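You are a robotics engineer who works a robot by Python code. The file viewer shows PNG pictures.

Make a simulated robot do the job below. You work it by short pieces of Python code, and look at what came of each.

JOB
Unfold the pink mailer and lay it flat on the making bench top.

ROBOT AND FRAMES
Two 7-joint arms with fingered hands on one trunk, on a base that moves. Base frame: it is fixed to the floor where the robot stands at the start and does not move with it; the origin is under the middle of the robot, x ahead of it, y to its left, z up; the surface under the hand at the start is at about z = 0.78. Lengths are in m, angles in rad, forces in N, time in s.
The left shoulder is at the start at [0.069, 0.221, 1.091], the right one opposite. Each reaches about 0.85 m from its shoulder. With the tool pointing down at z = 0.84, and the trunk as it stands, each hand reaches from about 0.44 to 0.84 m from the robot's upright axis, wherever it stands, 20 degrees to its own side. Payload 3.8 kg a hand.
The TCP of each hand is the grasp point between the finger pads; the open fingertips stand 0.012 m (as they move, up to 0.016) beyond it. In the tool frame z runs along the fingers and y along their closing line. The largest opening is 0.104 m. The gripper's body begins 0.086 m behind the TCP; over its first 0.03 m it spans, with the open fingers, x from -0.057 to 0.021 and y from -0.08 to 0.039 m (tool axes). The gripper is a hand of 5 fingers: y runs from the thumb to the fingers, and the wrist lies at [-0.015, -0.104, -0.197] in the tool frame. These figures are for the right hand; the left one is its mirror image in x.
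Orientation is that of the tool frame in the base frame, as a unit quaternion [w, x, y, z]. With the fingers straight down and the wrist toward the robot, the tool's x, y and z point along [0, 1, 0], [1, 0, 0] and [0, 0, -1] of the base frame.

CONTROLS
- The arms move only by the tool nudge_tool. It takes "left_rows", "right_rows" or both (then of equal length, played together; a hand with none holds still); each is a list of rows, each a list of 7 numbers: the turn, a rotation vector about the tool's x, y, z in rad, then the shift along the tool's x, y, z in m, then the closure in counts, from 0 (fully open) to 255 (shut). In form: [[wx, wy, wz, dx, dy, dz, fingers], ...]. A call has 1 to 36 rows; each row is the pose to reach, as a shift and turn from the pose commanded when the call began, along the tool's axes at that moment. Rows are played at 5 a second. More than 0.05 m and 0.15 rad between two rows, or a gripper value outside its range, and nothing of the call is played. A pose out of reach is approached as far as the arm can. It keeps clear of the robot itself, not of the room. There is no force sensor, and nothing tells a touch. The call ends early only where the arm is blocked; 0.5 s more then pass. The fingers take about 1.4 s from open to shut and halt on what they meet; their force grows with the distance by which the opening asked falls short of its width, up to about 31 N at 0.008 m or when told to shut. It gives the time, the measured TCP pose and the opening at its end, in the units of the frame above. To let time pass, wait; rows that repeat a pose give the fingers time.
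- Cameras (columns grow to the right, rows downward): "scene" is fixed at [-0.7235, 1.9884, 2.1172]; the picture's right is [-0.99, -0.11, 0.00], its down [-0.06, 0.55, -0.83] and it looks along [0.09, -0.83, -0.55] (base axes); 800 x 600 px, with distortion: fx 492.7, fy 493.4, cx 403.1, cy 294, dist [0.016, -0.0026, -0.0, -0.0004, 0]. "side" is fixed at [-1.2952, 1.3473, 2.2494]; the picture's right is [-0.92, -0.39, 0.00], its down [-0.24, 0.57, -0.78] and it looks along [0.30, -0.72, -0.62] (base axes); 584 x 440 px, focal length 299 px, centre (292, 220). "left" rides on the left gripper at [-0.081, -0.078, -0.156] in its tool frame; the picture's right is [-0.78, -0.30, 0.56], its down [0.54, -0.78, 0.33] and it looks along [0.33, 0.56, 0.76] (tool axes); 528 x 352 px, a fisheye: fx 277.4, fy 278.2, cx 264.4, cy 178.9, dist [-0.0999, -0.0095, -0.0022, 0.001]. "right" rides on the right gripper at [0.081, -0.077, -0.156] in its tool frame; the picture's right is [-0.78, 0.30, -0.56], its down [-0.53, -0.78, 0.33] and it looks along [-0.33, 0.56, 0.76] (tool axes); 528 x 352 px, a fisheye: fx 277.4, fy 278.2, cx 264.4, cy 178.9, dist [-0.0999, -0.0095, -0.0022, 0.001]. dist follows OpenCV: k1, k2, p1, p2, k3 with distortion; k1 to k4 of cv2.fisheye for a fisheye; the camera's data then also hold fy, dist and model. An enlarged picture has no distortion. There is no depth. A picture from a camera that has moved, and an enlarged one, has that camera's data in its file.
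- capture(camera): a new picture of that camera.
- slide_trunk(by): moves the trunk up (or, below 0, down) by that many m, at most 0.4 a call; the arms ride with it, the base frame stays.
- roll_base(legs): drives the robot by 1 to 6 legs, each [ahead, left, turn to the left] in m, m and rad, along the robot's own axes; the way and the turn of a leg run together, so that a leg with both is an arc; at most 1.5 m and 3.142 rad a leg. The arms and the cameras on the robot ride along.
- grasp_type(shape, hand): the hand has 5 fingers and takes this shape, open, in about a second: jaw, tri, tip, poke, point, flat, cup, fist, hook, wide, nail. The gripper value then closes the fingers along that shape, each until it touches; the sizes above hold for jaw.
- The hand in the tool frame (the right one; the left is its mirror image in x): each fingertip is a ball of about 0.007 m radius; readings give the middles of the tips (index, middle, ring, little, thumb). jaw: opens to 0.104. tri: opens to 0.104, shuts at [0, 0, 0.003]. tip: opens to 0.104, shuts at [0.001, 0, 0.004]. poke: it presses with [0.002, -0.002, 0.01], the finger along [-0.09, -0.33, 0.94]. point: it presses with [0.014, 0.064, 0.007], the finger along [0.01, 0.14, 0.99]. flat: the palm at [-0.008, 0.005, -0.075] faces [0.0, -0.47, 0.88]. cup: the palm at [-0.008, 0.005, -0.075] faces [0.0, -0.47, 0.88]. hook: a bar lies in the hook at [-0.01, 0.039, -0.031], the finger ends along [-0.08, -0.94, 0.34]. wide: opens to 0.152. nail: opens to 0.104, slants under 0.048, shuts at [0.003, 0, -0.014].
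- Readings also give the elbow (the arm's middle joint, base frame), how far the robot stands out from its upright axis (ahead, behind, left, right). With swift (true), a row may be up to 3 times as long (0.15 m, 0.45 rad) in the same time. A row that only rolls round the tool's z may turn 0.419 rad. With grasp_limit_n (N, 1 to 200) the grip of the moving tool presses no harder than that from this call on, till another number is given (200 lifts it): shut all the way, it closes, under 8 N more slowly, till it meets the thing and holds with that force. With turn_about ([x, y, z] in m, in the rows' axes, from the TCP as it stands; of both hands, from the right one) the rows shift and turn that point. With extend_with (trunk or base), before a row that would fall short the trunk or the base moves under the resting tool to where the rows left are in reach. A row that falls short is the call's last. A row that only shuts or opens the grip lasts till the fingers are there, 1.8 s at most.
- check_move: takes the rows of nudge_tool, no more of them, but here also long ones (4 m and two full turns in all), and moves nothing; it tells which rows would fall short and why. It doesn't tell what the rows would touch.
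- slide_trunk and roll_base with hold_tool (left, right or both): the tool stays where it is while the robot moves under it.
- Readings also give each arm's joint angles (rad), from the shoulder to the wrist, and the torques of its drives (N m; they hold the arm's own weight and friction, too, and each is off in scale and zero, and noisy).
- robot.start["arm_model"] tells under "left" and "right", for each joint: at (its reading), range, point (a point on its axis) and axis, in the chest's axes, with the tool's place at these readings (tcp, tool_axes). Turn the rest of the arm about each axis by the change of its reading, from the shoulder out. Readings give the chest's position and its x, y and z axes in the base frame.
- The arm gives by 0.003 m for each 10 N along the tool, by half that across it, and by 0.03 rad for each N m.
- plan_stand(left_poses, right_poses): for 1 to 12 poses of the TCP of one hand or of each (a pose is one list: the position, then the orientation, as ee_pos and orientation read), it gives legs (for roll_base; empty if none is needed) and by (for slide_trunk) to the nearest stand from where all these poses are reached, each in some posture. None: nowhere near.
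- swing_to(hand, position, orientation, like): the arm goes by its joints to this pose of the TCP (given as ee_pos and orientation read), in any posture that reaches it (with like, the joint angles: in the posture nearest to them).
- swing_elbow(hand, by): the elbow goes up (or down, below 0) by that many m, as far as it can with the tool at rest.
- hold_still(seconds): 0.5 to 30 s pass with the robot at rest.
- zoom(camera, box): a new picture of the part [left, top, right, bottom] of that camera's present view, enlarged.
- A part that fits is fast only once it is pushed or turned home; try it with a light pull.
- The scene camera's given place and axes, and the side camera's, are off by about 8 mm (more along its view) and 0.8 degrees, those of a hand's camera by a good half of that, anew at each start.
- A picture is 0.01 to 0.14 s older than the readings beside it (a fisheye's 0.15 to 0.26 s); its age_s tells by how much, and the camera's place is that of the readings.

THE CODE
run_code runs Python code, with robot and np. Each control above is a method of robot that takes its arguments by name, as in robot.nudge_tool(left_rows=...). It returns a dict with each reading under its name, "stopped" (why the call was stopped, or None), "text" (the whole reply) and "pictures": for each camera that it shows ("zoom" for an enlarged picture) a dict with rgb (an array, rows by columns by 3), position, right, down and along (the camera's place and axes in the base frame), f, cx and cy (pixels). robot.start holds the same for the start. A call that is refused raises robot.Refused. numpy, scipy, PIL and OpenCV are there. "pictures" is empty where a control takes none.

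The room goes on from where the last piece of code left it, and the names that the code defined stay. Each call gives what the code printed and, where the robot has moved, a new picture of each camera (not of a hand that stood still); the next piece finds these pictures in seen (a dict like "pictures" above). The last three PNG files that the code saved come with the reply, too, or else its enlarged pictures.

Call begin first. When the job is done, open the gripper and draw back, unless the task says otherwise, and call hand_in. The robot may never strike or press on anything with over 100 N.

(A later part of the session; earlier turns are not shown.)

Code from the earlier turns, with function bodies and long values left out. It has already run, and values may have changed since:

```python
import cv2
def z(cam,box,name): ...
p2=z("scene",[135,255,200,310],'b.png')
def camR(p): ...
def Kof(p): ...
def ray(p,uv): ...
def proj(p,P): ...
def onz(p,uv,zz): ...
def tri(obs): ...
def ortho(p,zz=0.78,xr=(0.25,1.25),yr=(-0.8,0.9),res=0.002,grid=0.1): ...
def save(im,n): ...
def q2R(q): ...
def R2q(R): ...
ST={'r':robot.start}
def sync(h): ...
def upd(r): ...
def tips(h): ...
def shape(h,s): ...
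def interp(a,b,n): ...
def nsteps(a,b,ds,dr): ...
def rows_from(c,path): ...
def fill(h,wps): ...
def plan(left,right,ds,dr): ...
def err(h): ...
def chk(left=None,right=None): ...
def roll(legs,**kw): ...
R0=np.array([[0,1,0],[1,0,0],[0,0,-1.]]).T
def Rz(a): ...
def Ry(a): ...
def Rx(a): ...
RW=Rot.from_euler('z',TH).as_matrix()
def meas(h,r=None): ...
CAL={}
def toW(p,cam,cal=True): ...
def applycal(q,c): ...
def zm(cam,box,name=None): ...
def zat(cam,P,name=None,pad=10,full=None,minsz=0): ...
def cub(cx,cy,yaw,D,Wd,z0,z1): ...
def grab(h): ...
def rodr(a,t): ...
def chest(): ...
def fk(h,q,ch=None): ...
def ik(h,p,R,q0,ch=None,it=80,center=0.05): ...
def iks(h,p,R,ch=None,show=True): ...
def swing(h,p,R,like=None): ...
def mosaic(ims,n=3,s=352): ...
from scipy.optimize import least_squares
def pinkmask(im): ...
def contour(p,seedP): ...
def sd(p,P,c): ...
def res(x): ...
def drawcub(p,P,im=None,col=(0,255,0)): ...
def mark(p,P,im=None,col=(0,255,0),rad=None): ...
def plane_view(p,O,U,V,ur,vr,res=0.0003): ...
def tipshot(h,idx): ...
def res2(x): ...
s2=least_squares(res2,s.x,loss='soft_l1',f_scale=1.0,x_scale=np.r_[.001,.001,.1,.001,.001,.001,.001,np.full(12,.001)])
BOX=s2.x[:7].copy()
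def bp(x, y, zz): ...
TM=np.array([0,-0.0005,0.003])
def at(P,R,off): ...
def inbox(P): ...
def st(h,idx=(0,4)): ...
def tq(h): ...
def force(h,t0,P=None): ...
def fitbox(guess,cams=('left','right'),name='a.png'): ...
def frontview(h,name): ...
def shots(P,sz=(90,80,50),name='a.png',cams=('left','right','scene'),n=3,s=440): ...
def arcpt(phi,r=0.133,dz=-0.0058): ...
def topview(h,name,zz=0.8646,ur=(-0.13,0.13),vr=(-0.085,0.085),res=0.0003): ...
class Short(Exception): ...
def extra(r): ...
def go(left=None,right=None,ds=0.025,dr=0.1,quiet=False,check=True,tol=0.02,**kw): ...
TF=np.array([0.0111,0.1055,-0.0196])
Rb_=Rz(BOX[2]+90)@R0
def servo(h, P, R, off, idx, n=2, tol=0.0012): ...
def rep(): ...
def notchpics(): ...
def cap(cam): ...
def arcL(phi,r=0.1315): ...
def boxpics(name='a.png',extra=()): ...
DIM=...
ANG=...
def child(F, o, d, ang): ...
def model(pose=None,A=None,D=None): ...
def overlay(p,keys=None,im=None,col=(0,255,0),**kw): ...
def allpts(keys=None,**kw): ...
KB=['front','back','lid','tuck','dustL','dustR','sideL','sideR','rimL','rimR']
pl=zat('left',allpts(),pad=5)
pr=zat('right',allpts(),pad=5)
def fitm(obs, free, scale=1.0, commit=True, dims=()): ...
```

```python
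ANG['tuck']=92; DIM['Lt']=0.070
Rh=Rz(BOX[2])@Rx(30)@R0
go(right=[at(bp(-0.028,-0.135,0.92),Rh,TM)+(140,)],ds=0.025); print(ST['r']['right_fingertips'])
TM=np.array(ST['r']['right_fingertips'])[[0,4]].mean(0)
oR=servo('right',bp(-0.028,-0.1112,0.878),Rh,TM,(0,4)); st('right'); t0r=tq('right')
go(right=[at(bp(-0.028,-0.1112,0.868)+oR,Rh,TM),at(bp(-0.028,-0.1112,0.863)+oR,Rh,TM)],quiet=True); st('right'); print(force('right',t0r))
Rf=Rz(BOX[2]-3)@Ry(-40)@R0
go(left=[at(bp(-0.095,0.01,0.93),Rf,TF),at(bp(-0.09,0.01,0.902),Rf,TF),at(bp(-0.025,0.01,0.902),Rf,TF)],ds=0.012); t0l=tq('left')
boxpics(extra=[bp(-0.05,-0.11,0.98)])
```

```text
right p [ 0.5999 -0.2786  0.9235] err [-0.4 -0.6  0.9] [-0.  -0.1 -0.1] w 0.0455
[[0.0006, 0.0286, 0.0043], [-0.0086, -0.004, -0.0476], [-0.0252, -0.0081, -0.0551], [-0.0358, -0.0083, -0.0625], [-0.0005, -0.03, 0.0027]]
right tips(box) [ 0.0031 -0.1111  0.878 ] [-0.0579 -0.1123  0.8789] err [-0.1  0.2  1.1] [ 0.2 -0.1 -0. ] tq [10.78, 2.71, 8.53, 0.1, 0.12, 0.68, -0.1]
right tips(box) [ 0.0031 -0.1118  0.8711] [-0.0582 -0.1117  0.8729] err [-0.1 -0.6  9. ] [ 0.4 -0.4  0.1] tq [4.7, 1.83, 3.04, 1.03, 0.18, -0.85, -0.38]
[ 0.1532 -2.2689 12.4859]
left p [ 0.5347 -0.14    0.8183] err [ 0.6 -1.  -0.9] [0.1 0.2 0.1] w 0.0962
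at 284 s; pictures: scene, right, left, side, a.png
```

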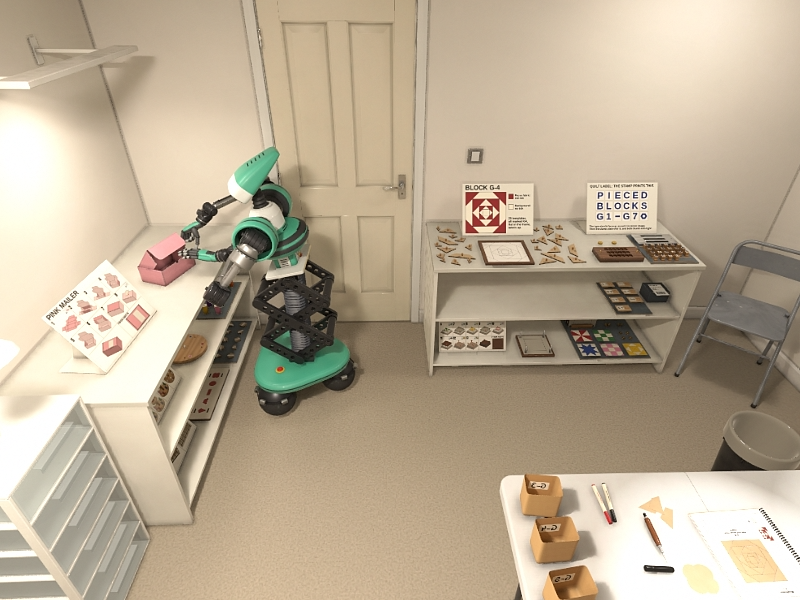

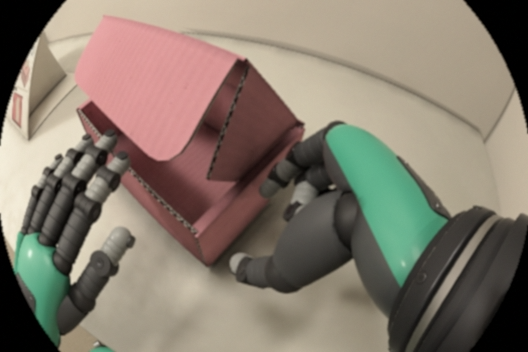

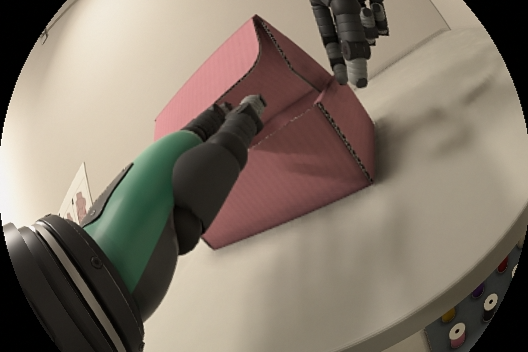

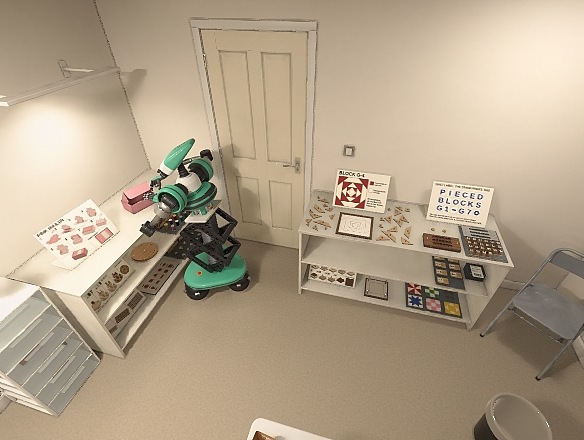

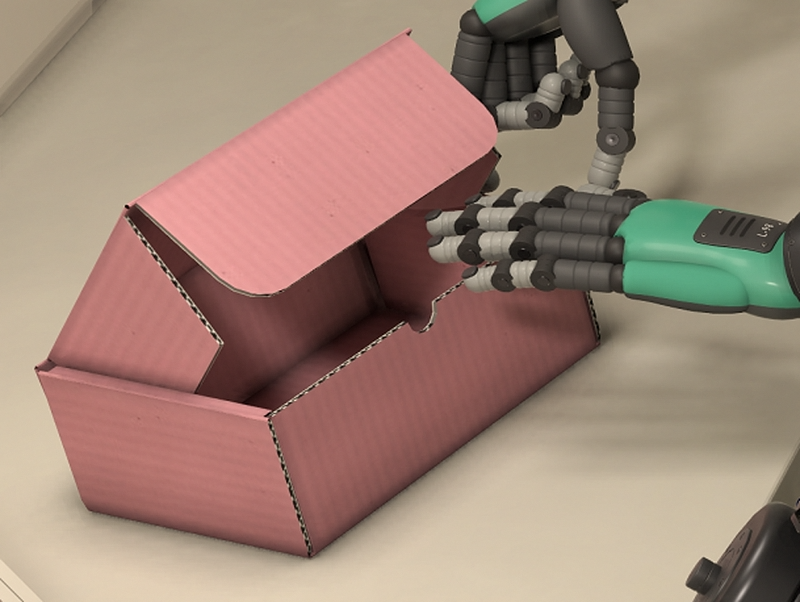

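```python
go(right=[((0.58,-0.30,0.93),None)],left=[at(bp(-0.075,0.01,0.91),Rf,TF)],ds=0.02)
G=cub(0.66,-0.09,-20,0.18,0.26,0.78,0.97)
pl=zat('left',G,pad=0); pr=zat('right',G,pad=0)
save(mosaic([pl['rgb'],pr['rgb']],2,600),'a.png')
```

```text
left p [ 0.4851 -0.139   0.8252] err [ 1.  0. -2.] [0.1 0.2 0.1] w 0.0962
right p [ 0.5786 -0.2992  0.9307] err [-1.4  0.8  0.7] [-0.  -0.1  0.1] w 0.0475
at 286 s; pictures: scene, right, left, side, a.png
```

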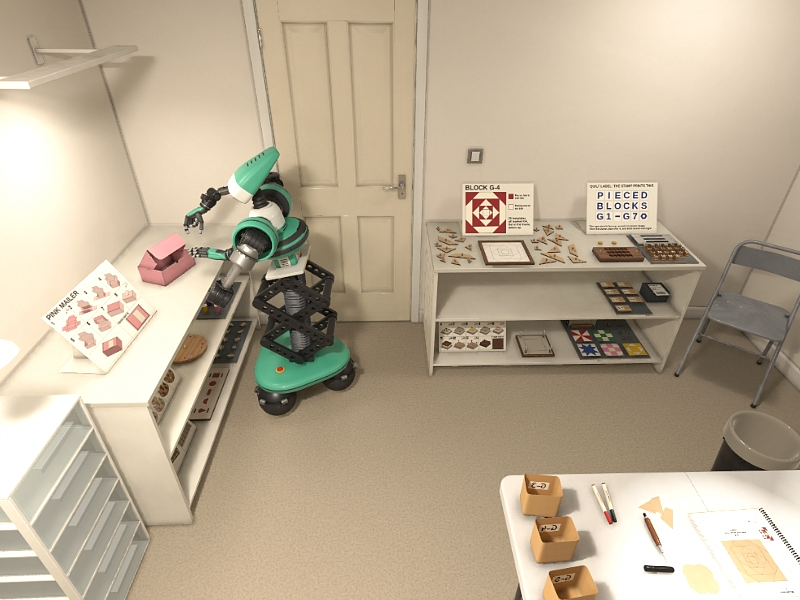

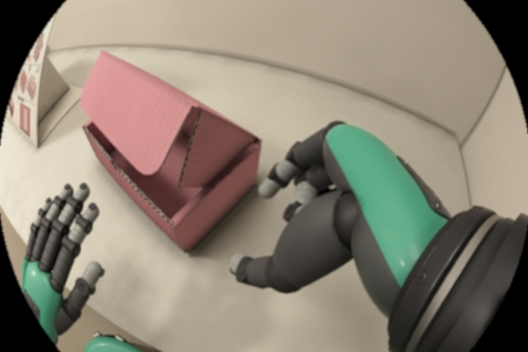

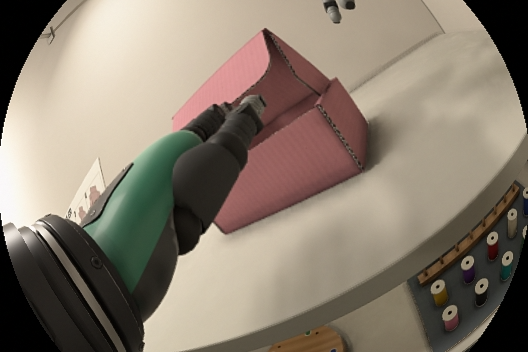

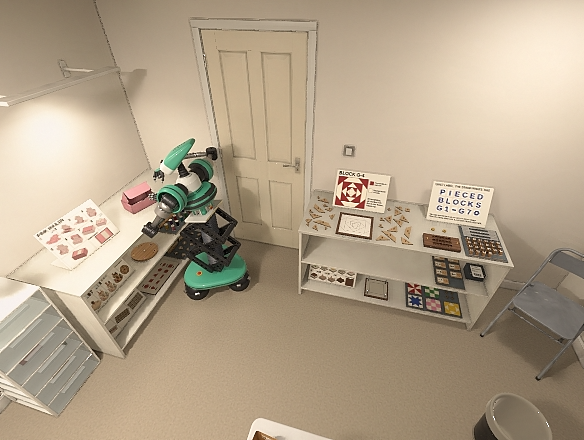

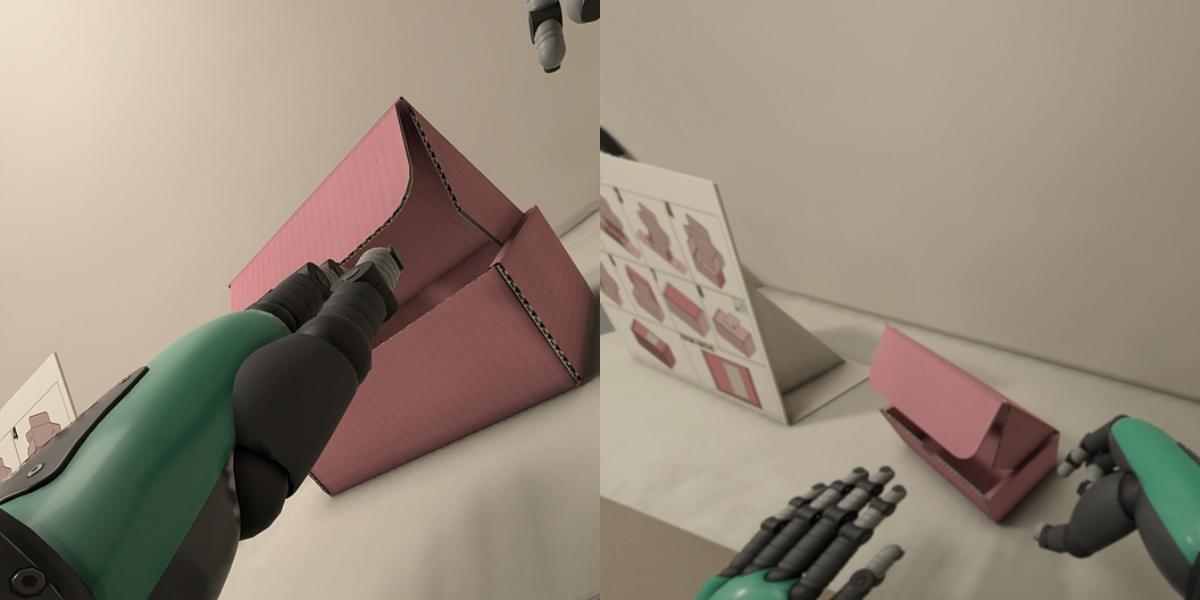

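```python
BOX[:3]=[0.66,-0.09,-20]
fitm([(pl,'sideR',1,(499,265)),(pl,'sideR',0,(581,384)),(pl,'sideR',2,(536,206)),(pl,'sideL',3,(331,495)),(pl,'lid',1,(401,98)),(pl,'lid',2,(231,287)),
      (pr,'sideR',0,(401,524)),(pr,'sideR',2,(459,433)),(pr,'sideL',2,(281,411)),(pr,'lid',2,(288,326)),(pr,'lid',1,(407,401))],['pose','lid'],528/600)
p2w=toW(p2,'scene',cal=False); C=cub(*s2.x[:7])
sobs=[(p2w,C[5],(451,382)),(p2w,C[7],(109,386)),(p2w,C[6],(315,109)),(p2w,C[1],(498,544))]
def rs(c): return np.r_[np.concatenate([proj(applycal(p,c),X)[0]-uv for p,X,uv in sobs])/3,c[:3]/0.008,c[3:]/0.014]
ss=least_squares(rs,np.zeros(6)); print(ss.x,ss.fun); CAL['scene']=ss.x
ps=zat('scene',allpts(),pad=4)
save(mosaic([overlay(pl,KB),overlay(ps,KB)],2,600),'a.png')
```

```text
pose [  0.6847  -0.1353 -20.0073] {'lid': np.float64(39.5)} {} res [5.4 4.5 1.4 3.7 3.  5.8 2.5 1.1 2.9 6.1 5.5]
[-0.0017  0.0024  0.0006 -0.0076  0.0018 -0.0032] [-1.3493 -0.4896  1.2836  0.1751 -0.0546 -0.5164  0.0817  0.8564 -0.2127
  0.3032  0.0758 -0.5403  0.128  -0.2282]
at 286 s; pictures: a.png
```

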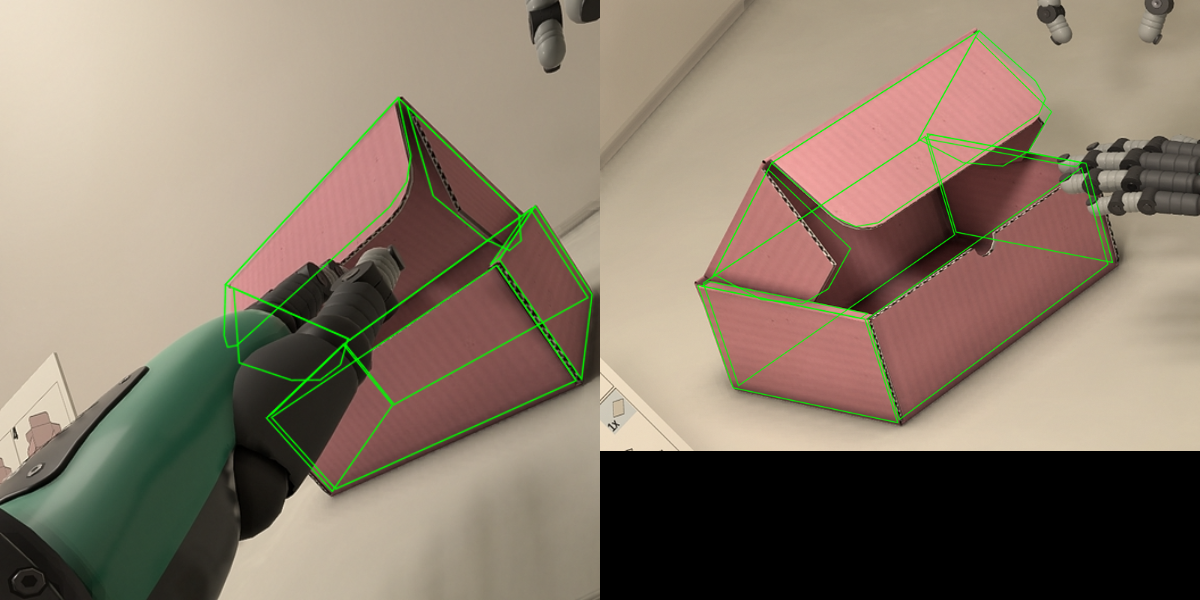

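```python
go(right=[((0.53,-0.36,0.93),Rz(25)@Ry(-15)@R0)],ds=0.025)
shape('right','flat'); cap('right'); print(ST['r']['right_fingertips'])
TFr=np.array([-0.0111,0.1055,-0.0196])
Rr_=Rz(BOX[2]+52)@Ry(-38)@R0
print(iks('right',*at(bp(-0.038,-0.087,0.873),Rr_,TFr),show=False)[:2])
go(left=[at(bp(-0.11,0.03,0.905),Rz(BOX[2]-8)@Ry(-42)@R0,TF)],ds=0.02)
go(right=[at(bp(-0.08,-0.15,0.91),Rr_,TFr),at(bp(-0.038,-0.087,0.886),Rr_,TFr)],ds=0.02); st('right',(0,1,2,3,4)); t0r=tq('right'); print(ST['r']['right_elbow'])
shots([bp(-0.06,-0.11,0.865)],sz=(150,200,30))
```

```text
right p [ 0.5289 -0.3601  0.9302] err [-1.1 -0.1  0.2] [-0.1 -0.1 -0. ] w 0.0475
[[0.0116, 0.0959, -0.0237], [-0.0112, 0.1065, -0.0195], [-0.0323, 0.0968, -0.0242], [-0.0546, 0.0752, -0.0363], [0.0414, 0.0564, -0.0474]]
[(array([ 0.0536,  1.0776, -0.4482,  2.2581, -0.1667, -0.2914,  1.0174]), np.float64(0.25517862964845683), array([ 0.1485, -0.5722,  0.9376])), (array([-0.0922,  0.8432, -0.2396,  2.2582,  0.421 , -0.322 ,  0.2607]), np.float64(0.25509526084998546), array([ 0.1135, -0.5345,  0.8905]))]
left p [ 0.5295 -0.049   0.8179] err [ 0.8 -0.4 -1.9] [ 0.3  0.1 -0.1] w 0.0962
Traceback (most recent call last):
  File "code51", line 8, in <module>
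    go(right=[at(bp(-0.08,-0.15,0.91),Rr_,TFr),at(bp(-0.038,-0.087,0.886),Rr_,TFr)],ds=0.02); st('right',(0,1,2,3,4)); t0r=tq('right'); print(ST['r']['right_elbow'])
    ~~^^^^^^^^^^^^^^^^^^^^^^^^^^^^^^^^^^^^^^^^^^^^^^^^^^^^^^^^^^^^^^^^^^^^^^^^^^^^^^^^^^^^^^
  File "code31", line 10, in go
    if 'fall short' in t: raise Short(t[:500])
                          ^^^^^^^^^^^^^^^^^^^^
Short: right hand would fall short: row 4, 5 (row 4: joint 4 at its end (1 is at the shoulder); short by 0.02 m and 0.052 rad; another posture of the arm reaches the last pose; with extend_with the robot looks for a place from which the rows are in reach)
right fingertips at the last pose, as now bent (base frame): [[0.617, -0.107, 0.884], [0.64, -0.118, 0.887], [0.646, -0.141, 0.885], [0.641, -0.174, 0.881], [0.564, -0.114, 0.878]]
at 291 s; pictures: scene, right, left, side
```

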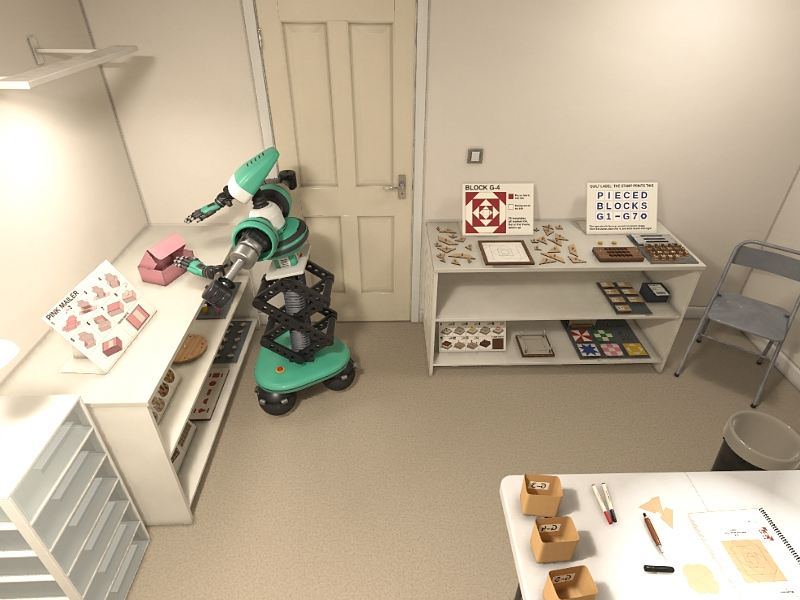

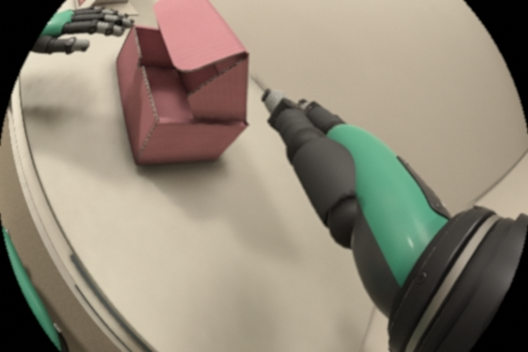

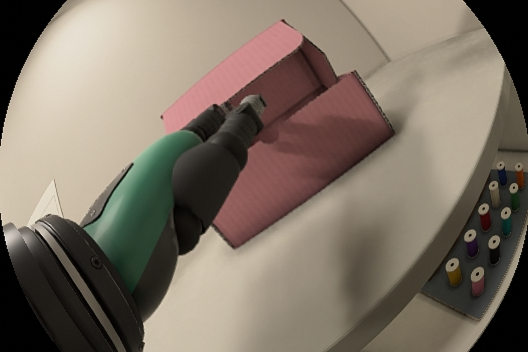

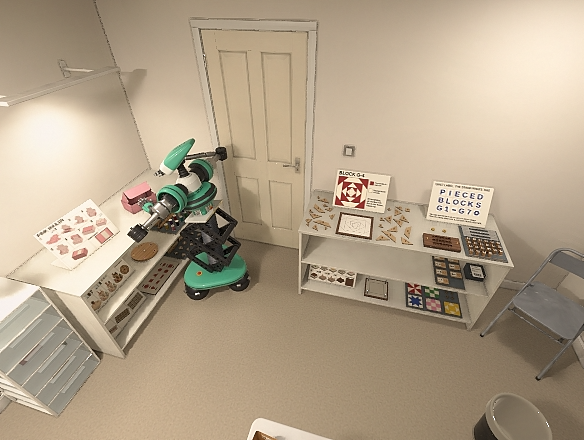

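```python
print(RW.T@ST['r']['right_elbow'])
roll([[-0.06,0.015,0.0]])
Rr_=Rz(BOX[2]+52)@Ry(-38)@R0
go(right=[at(bp(-0.07,-0.135,0.91),Rr_,TFr),at(bp(-0.038,-0.087,0.886),Rr_,TFr)],ds=0.02); st('right',(0,1,2,3,4)); t0r=tq('right'); print(RW.T@ST['r']['right_elbow'])
shots([bp(-0.06,-0.11,0.865)],sz=(150,200,30))
```

```text
[ 0.1227 -0.6142  1.1003]
None [0.032, -0.0845, 0.133]
right p [ 0.5517 -0.2325  0.8055] err [-1.3 -0.2 -0.1] [-0.3 -0.  -0.1] w 0.0004
right tips(box) [-0.0633 -0.0813  0.8831] [-0.0386 -0.0868  0.8864] [-0.0285 -0.1081  0.8842] [-0.0261 -0.1412  0.8806] [-0.115  -0.0989  0.8774] err [-1.3 -0.2 -0.1] [-0.3 -0.  -0.1] tq [10.24, 2.65, 7.94, 1.88, -0.14, -0.62, -0.05]
[ 0.2017 -0.5741  1.0584]
at 295 s; pictures: scene, right, left, side, a.png
```

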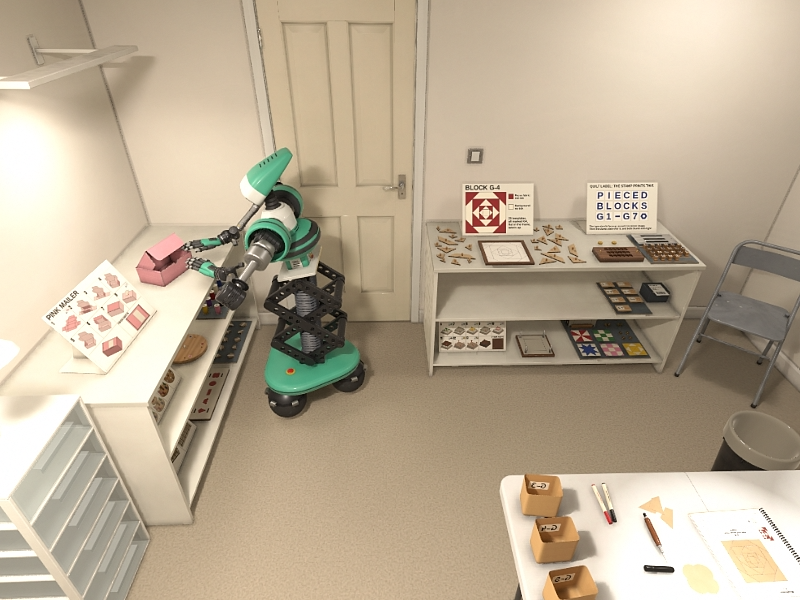

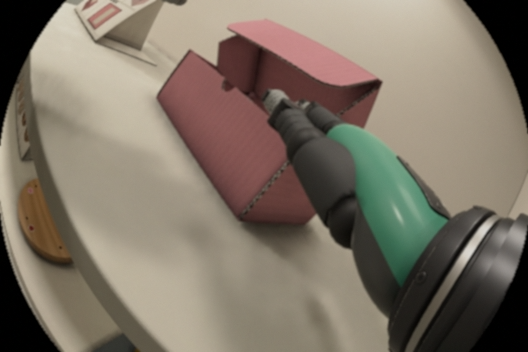

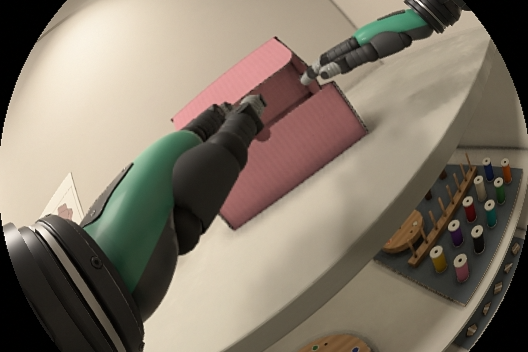

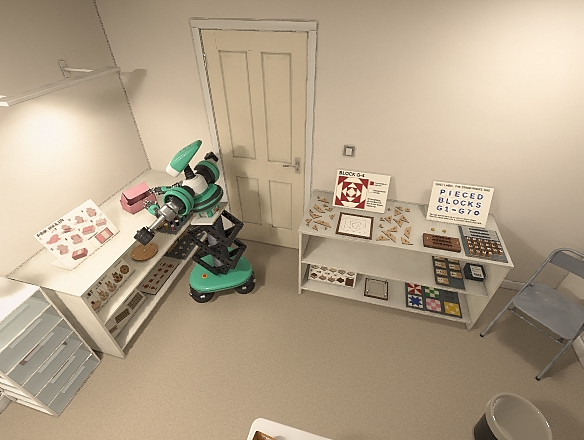

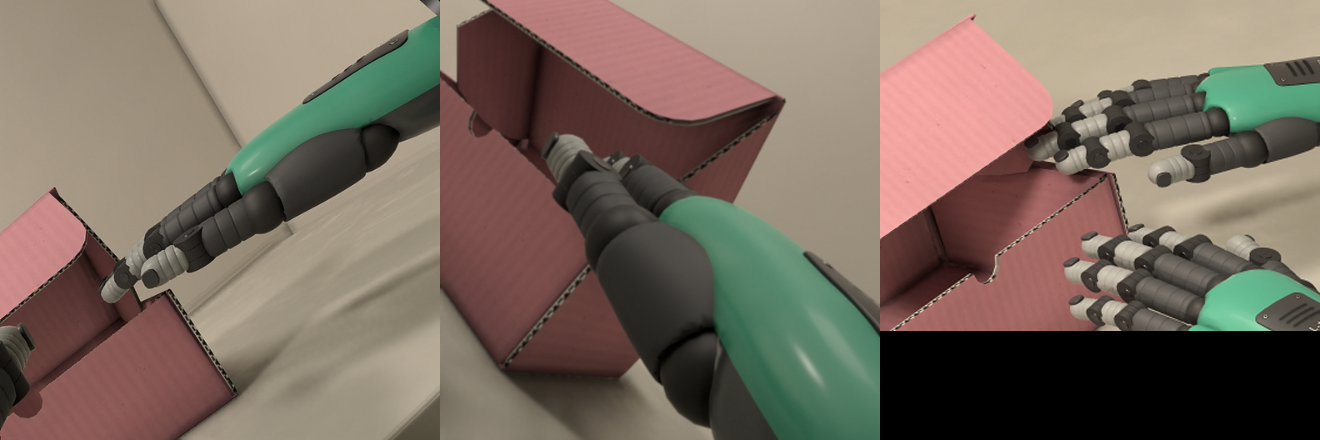

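```python
for zz in (0.874,0.868,0.863):
    go(right=[at(bp(-0.036,-0.081,zz),Rr_,TFr)],quiet=True); print(zz,inbox(tips('right')[:3])[:,2],force('right',t0r).round(1))
Rf=Rz(BOX[2]-3)@Ry(-40)@R0
go(left=[at(bp(-0.10,0.025,0.897),Rf,TF),at(bp(-0.035,0.025,0.897),Rf,TF)],ds=0.012); t0l=tq('left'); print(force('right',t0r).round(1))
def boxpics(name='a.png',keys=None,ov=False,pad=4,**kw):
    p=zat('scene',allpts(**kw),pad=pad); save(overlay(p,keys or KB,**kw) if ov else p['rgb'],name); return p
boxpics(ov=True)
```

```text
0.874 [0.8711 0.8744 0.8722] [-3.  -1.4  1.4]
0.868 [0.8689 0.8698 0.8695] [0.7 0.7 0.4]
0.863 [0.868  0.8682 0.8675] [0.6 0.4 5.5]
left p [ 0.5922 -0.084   0.8152] err [-1.  -0.6  1. ] [-0.2 -0.3  0. ] w 0.0962
[1.8 0.5 8. ]
at 301 s; pictures: scene, right, left, side, a.png
```

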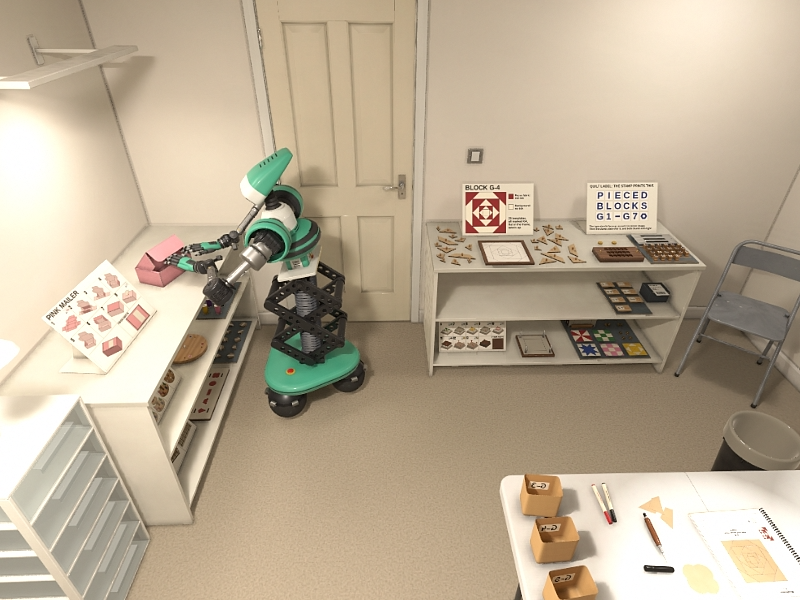

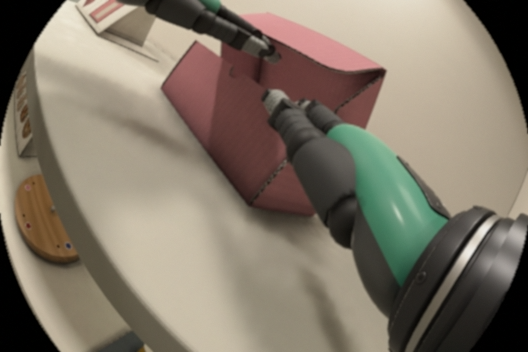

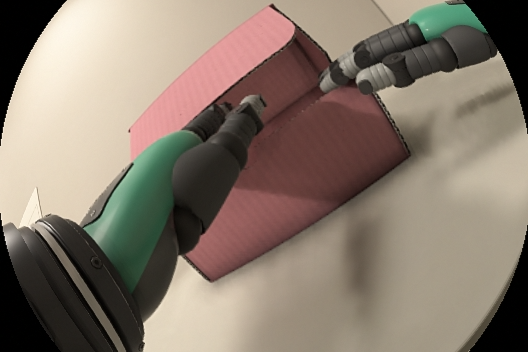

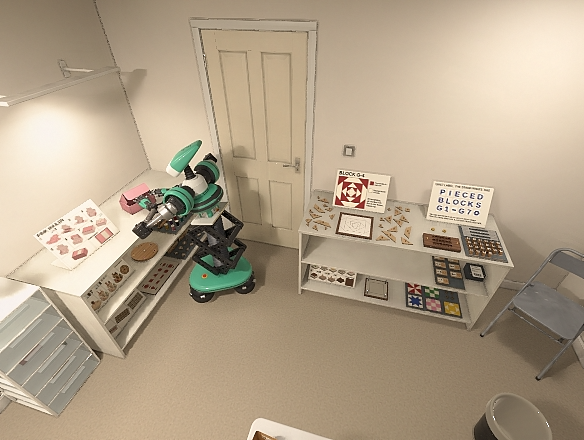

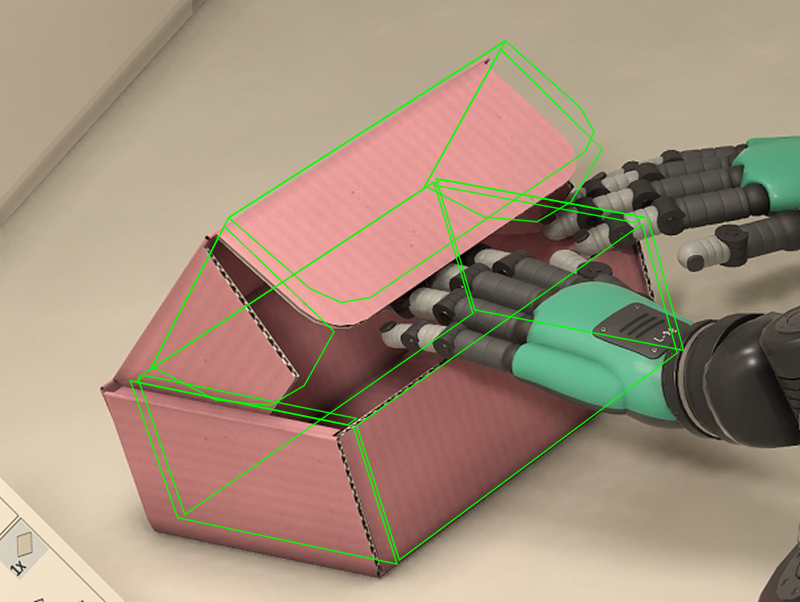

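```python
go(left=[at(bp(x_,0.035,z_),Rf,TF) for x_,z_ in ((-0.02,0.912),(0.0,0.93),(0.025,0.95))],ds=0.008); print(force('right',t0r).round(1))
boxpics(A={'lid':10})
```

```text
left p [ 0.653  -0.0936  0.869 ] err [0.  0.9 1.8] [-0.1 -0.4  0.1] w 0.0962
[2.  0.5 7.4]
at 305 s; pictures: scene, right, left, side, a.png
```

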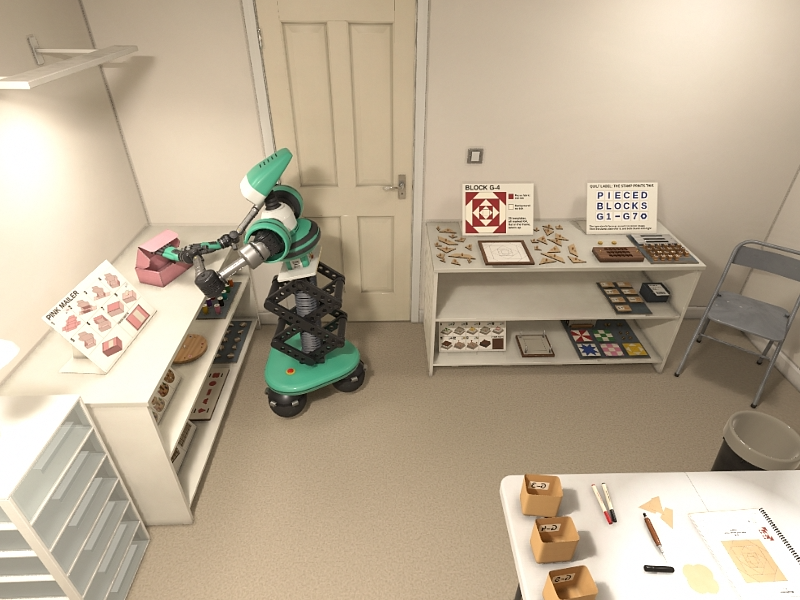

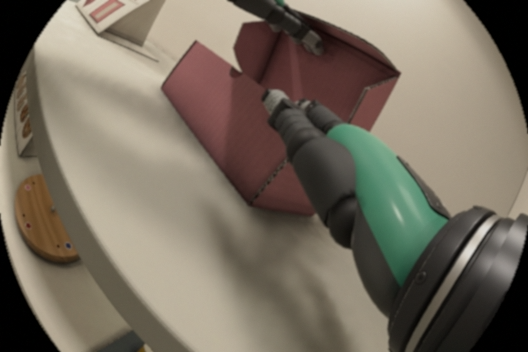

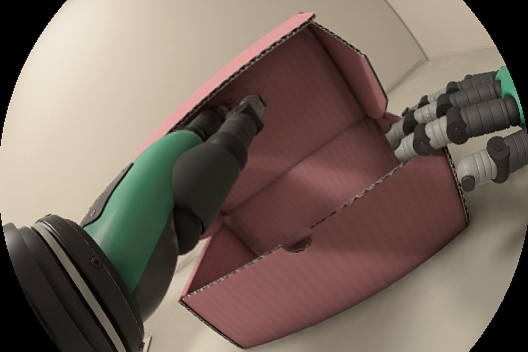

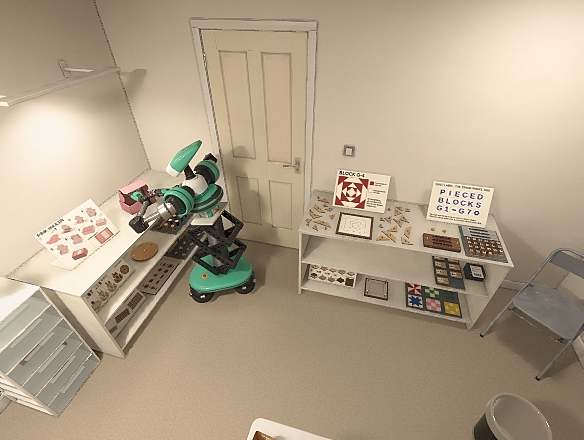

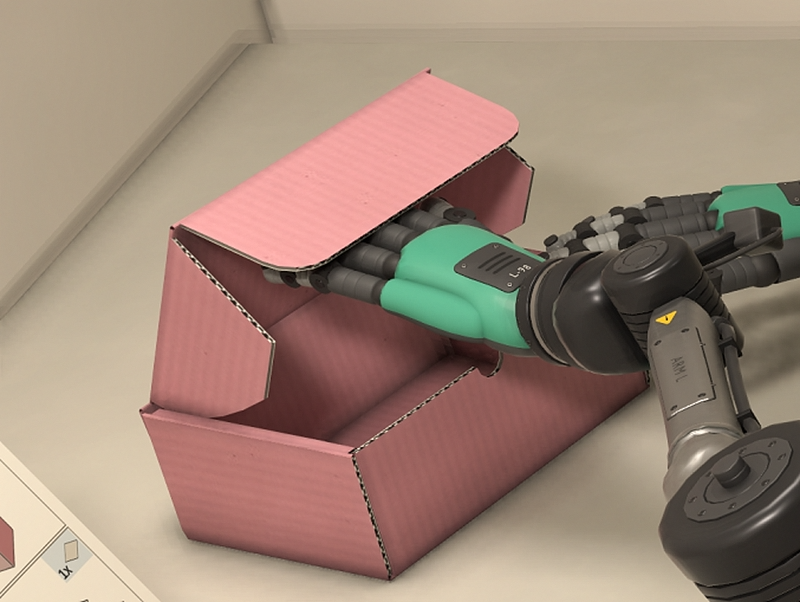

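```python
go(left=[at(bp(x_,0.035,z_),Rf,TF) for x_,z_ in ((0.05,0.96),(0.08,0.962),(0.112,0.955))],ds=0.008); print(force('right',t0r).round(1))
p1=boxpics('b.png',A={'lid':-25})
go(left=[at(bp(0.03,0.035,0.955),Rf,TF)],ds=0.015)
p2_=boxpics('a.png',A={'lid':-25})
```

```text
left p [ 0.7348 -0.125   0.8733] err [ 0.  -0.7  1.1] [-0.1 -0.4  0.1] w 0.0962
[ 1.5 -0.3  7.4]
left p [ 0.657  -0.0958  0.8738] err [-0.7  0.5  1.6] [-0.2 -0.3  0. ] w 0.0962
at 311 s; pictures: scene, left, side, b.png, a.png
```

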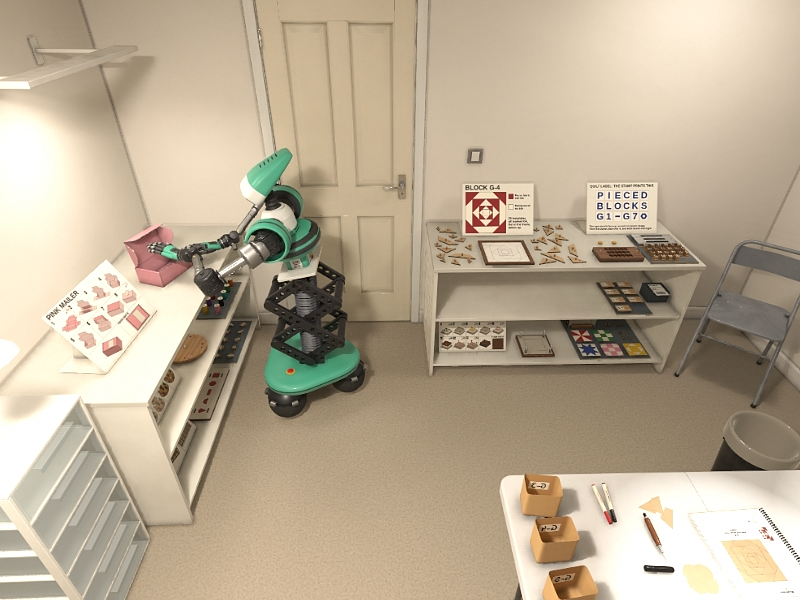

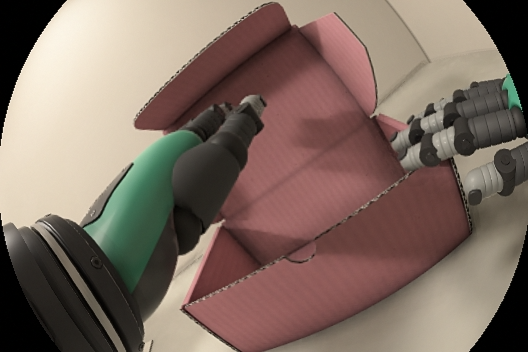

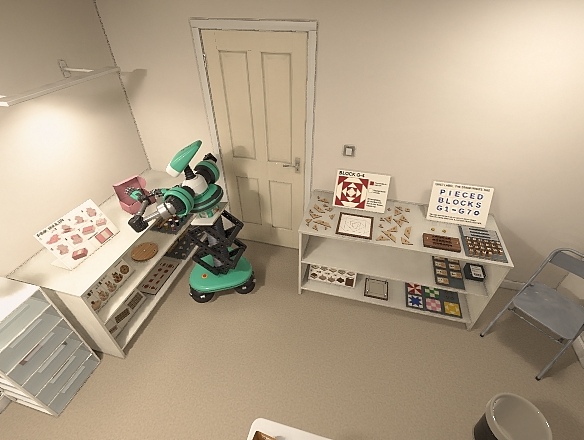

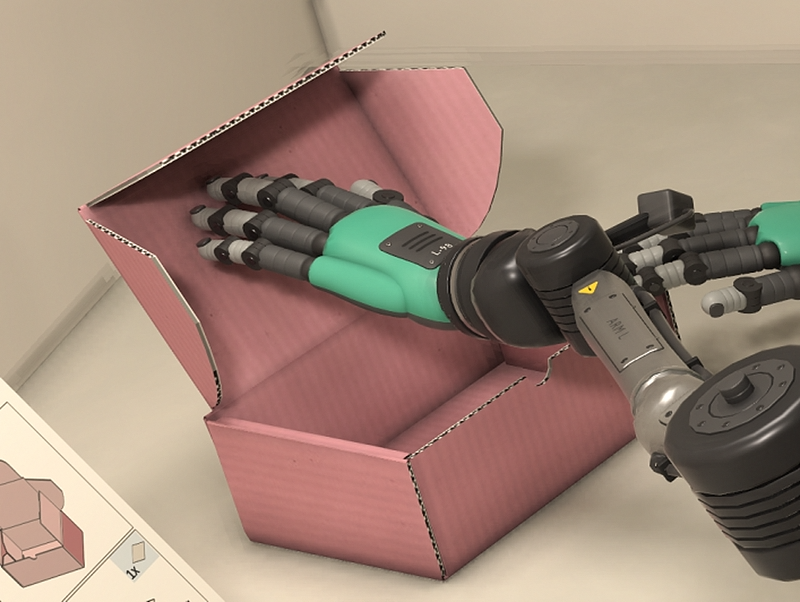

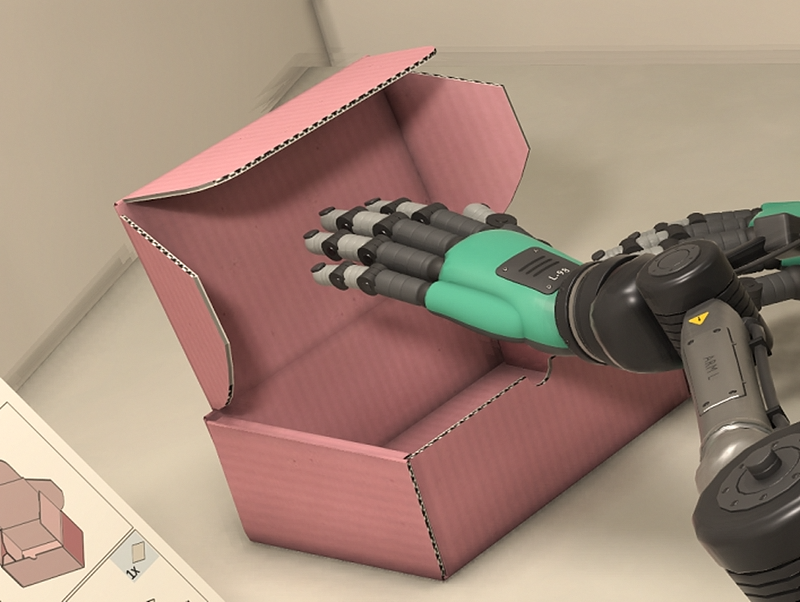

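```python
go(left=[at(bp(-0.07,0.09,0.97),Rz(BOX[2]-5)@Ry(-25)@R0,TF)],ds=0.02)
ANG.update(lid=-17,tuck=85,dustL=80,dustR=80)
pl=zat('left',allpts(),pad=5); ps=zat('scene',allpts(),pad=4)
save(cv2.resize(pl['rgb'],(1056,1056)),'a.png'); save(ps['rgb'],'b.png')
```

```text
left p [0.5663 0.0011 0.9079] err [0.5 1.  0.2] [-0.  -0.4 -0. ] w 0.0962
at 313 s; pictures: scene, left, side, a.png, b.png
```

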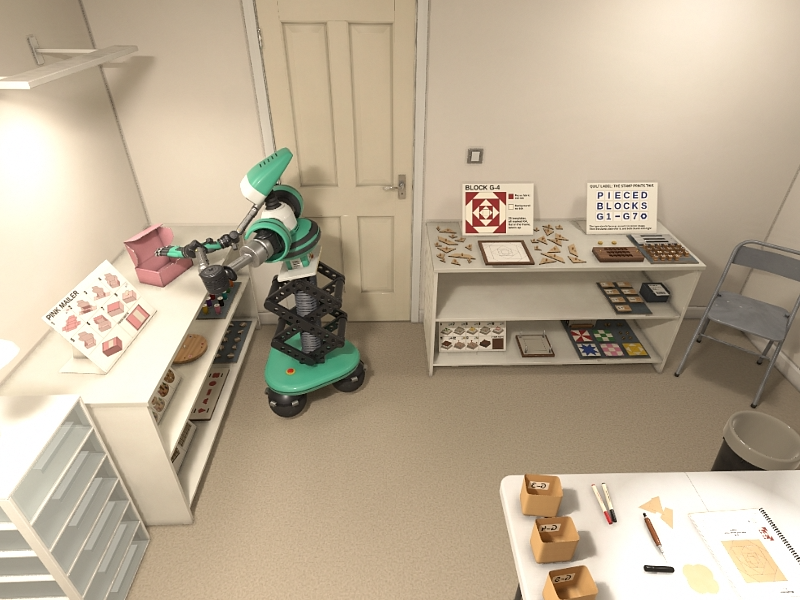

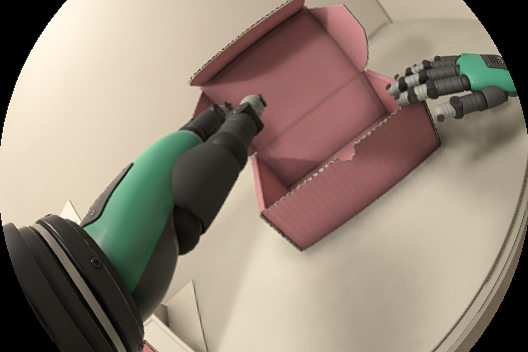

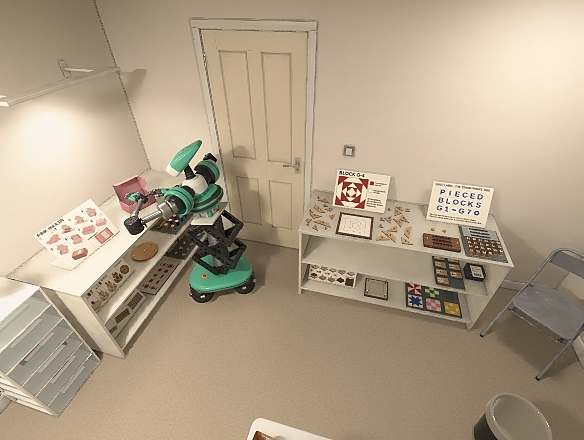

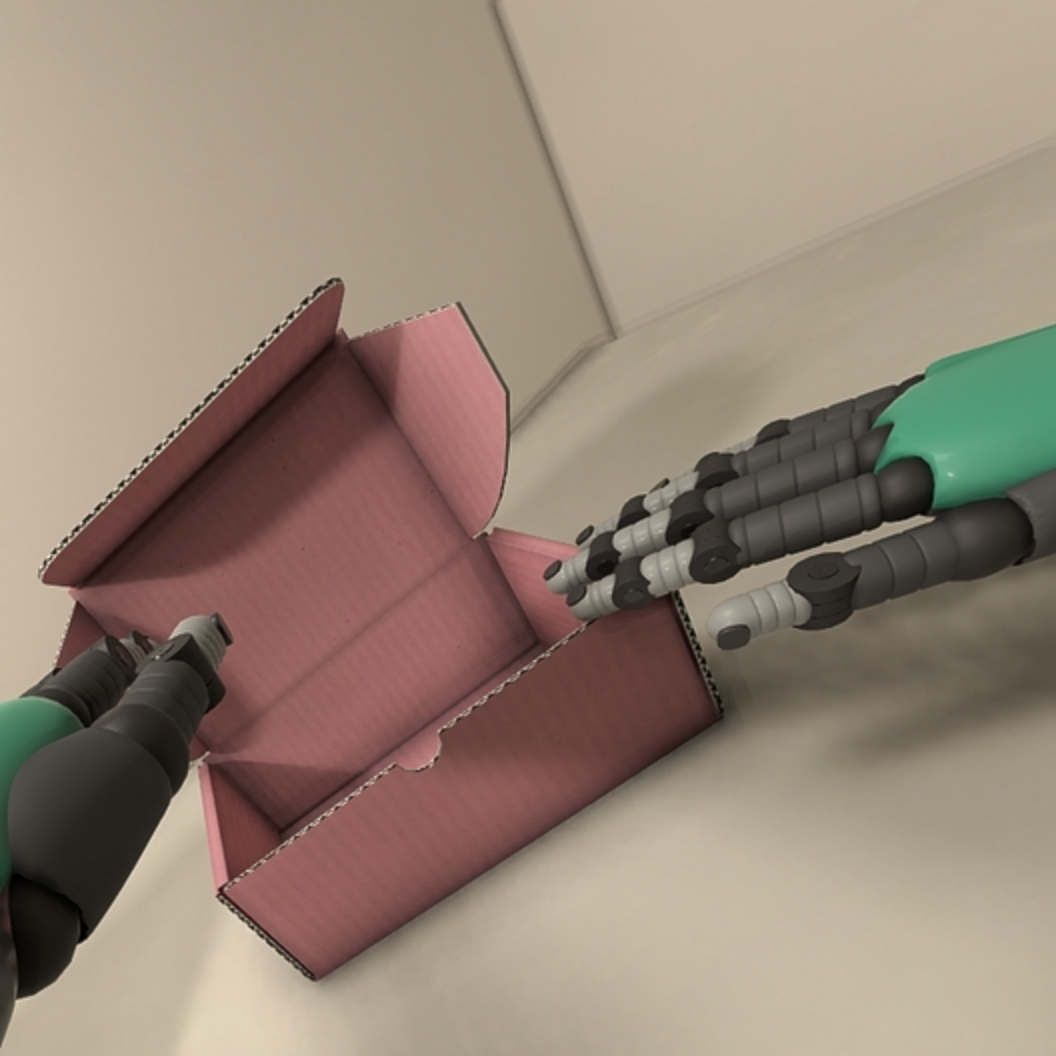

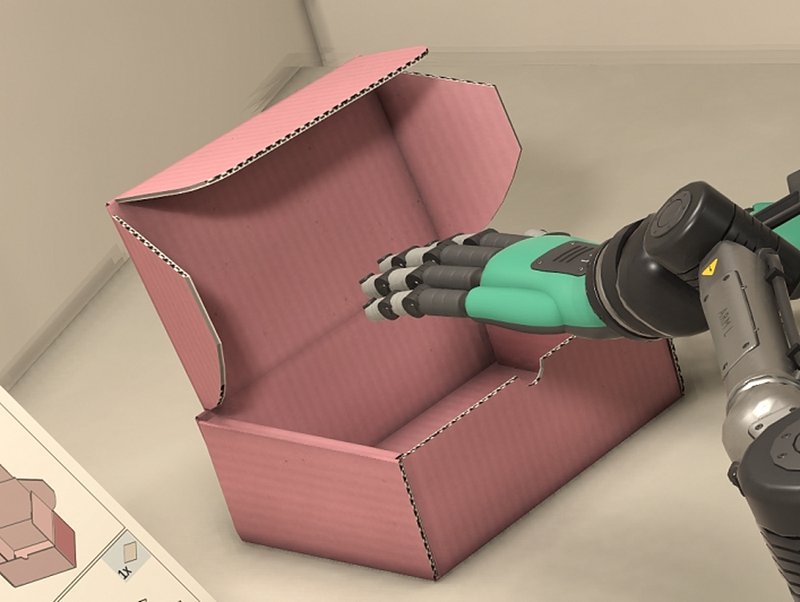

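```python
h2=lambda uv:(uv[0]/2,uv[1]/2)
obs=[(pl,'sideL',2,h2((220,895))),(pl,'sideL',3,h2((317,980))),(pl,'sideR',0,h2((722,717))),(pl,'lid',1,h2((342,332))),(pl,'lid',2,h2((75,590))),
 (ps,'sideL',2,(399,458)),(ps,'sideL',3,(436,578)),(ps,'sideL',1,(197,419)),(ps,'sideL',0,(243,540)),(ps,'sideR',0,(683,395)),(ps,'lid',2,(109,205))]
fitm(obs,['pose','lid'])
Fr,P=model()
def inpanel(k,X): return Fr[k][0].T@(X-Fr[k][1])
for a,b in (((458,304),(495,85)),((508,390),(522,148)),((350,340),(405,72))):
    X,e=tri([(pl,h2(a)),(ps,b)]); print(inpanel('lid',X),e)
X,e=tri([(pl,h2((40,578))),(ps,(208,184))]); print('tuck',inpanel('lid',X),e)
save(mosaic([overlay(pl,KB),overlay(ps,KB)],2,600),'a.png')
```

```text
pose [  0.6911  -0.1256 -19.4202] {'lid': np.float64(-13.4)} {} res [3.  1.4 0.5 1.2 1.  1.5 0.2 6.8 2.  3.4 2.2]
[ 0.0985 -0.1239  0.0705] [0.0006525735107885909, 0.0006525735107887287]
[ 0.057  -0.1238  0.0685] [0.00022418881485992148, 0.00022418881485993067]
[ 0.1235 -0.0905  0.0424] [0.0021711317112287094, 0.0021711317112283086]
tuck [0.1367 0.0932 0.073 ] [0.002275135455037828, 0.0022751354550379333]
at 313 s; pictures: a.png
```

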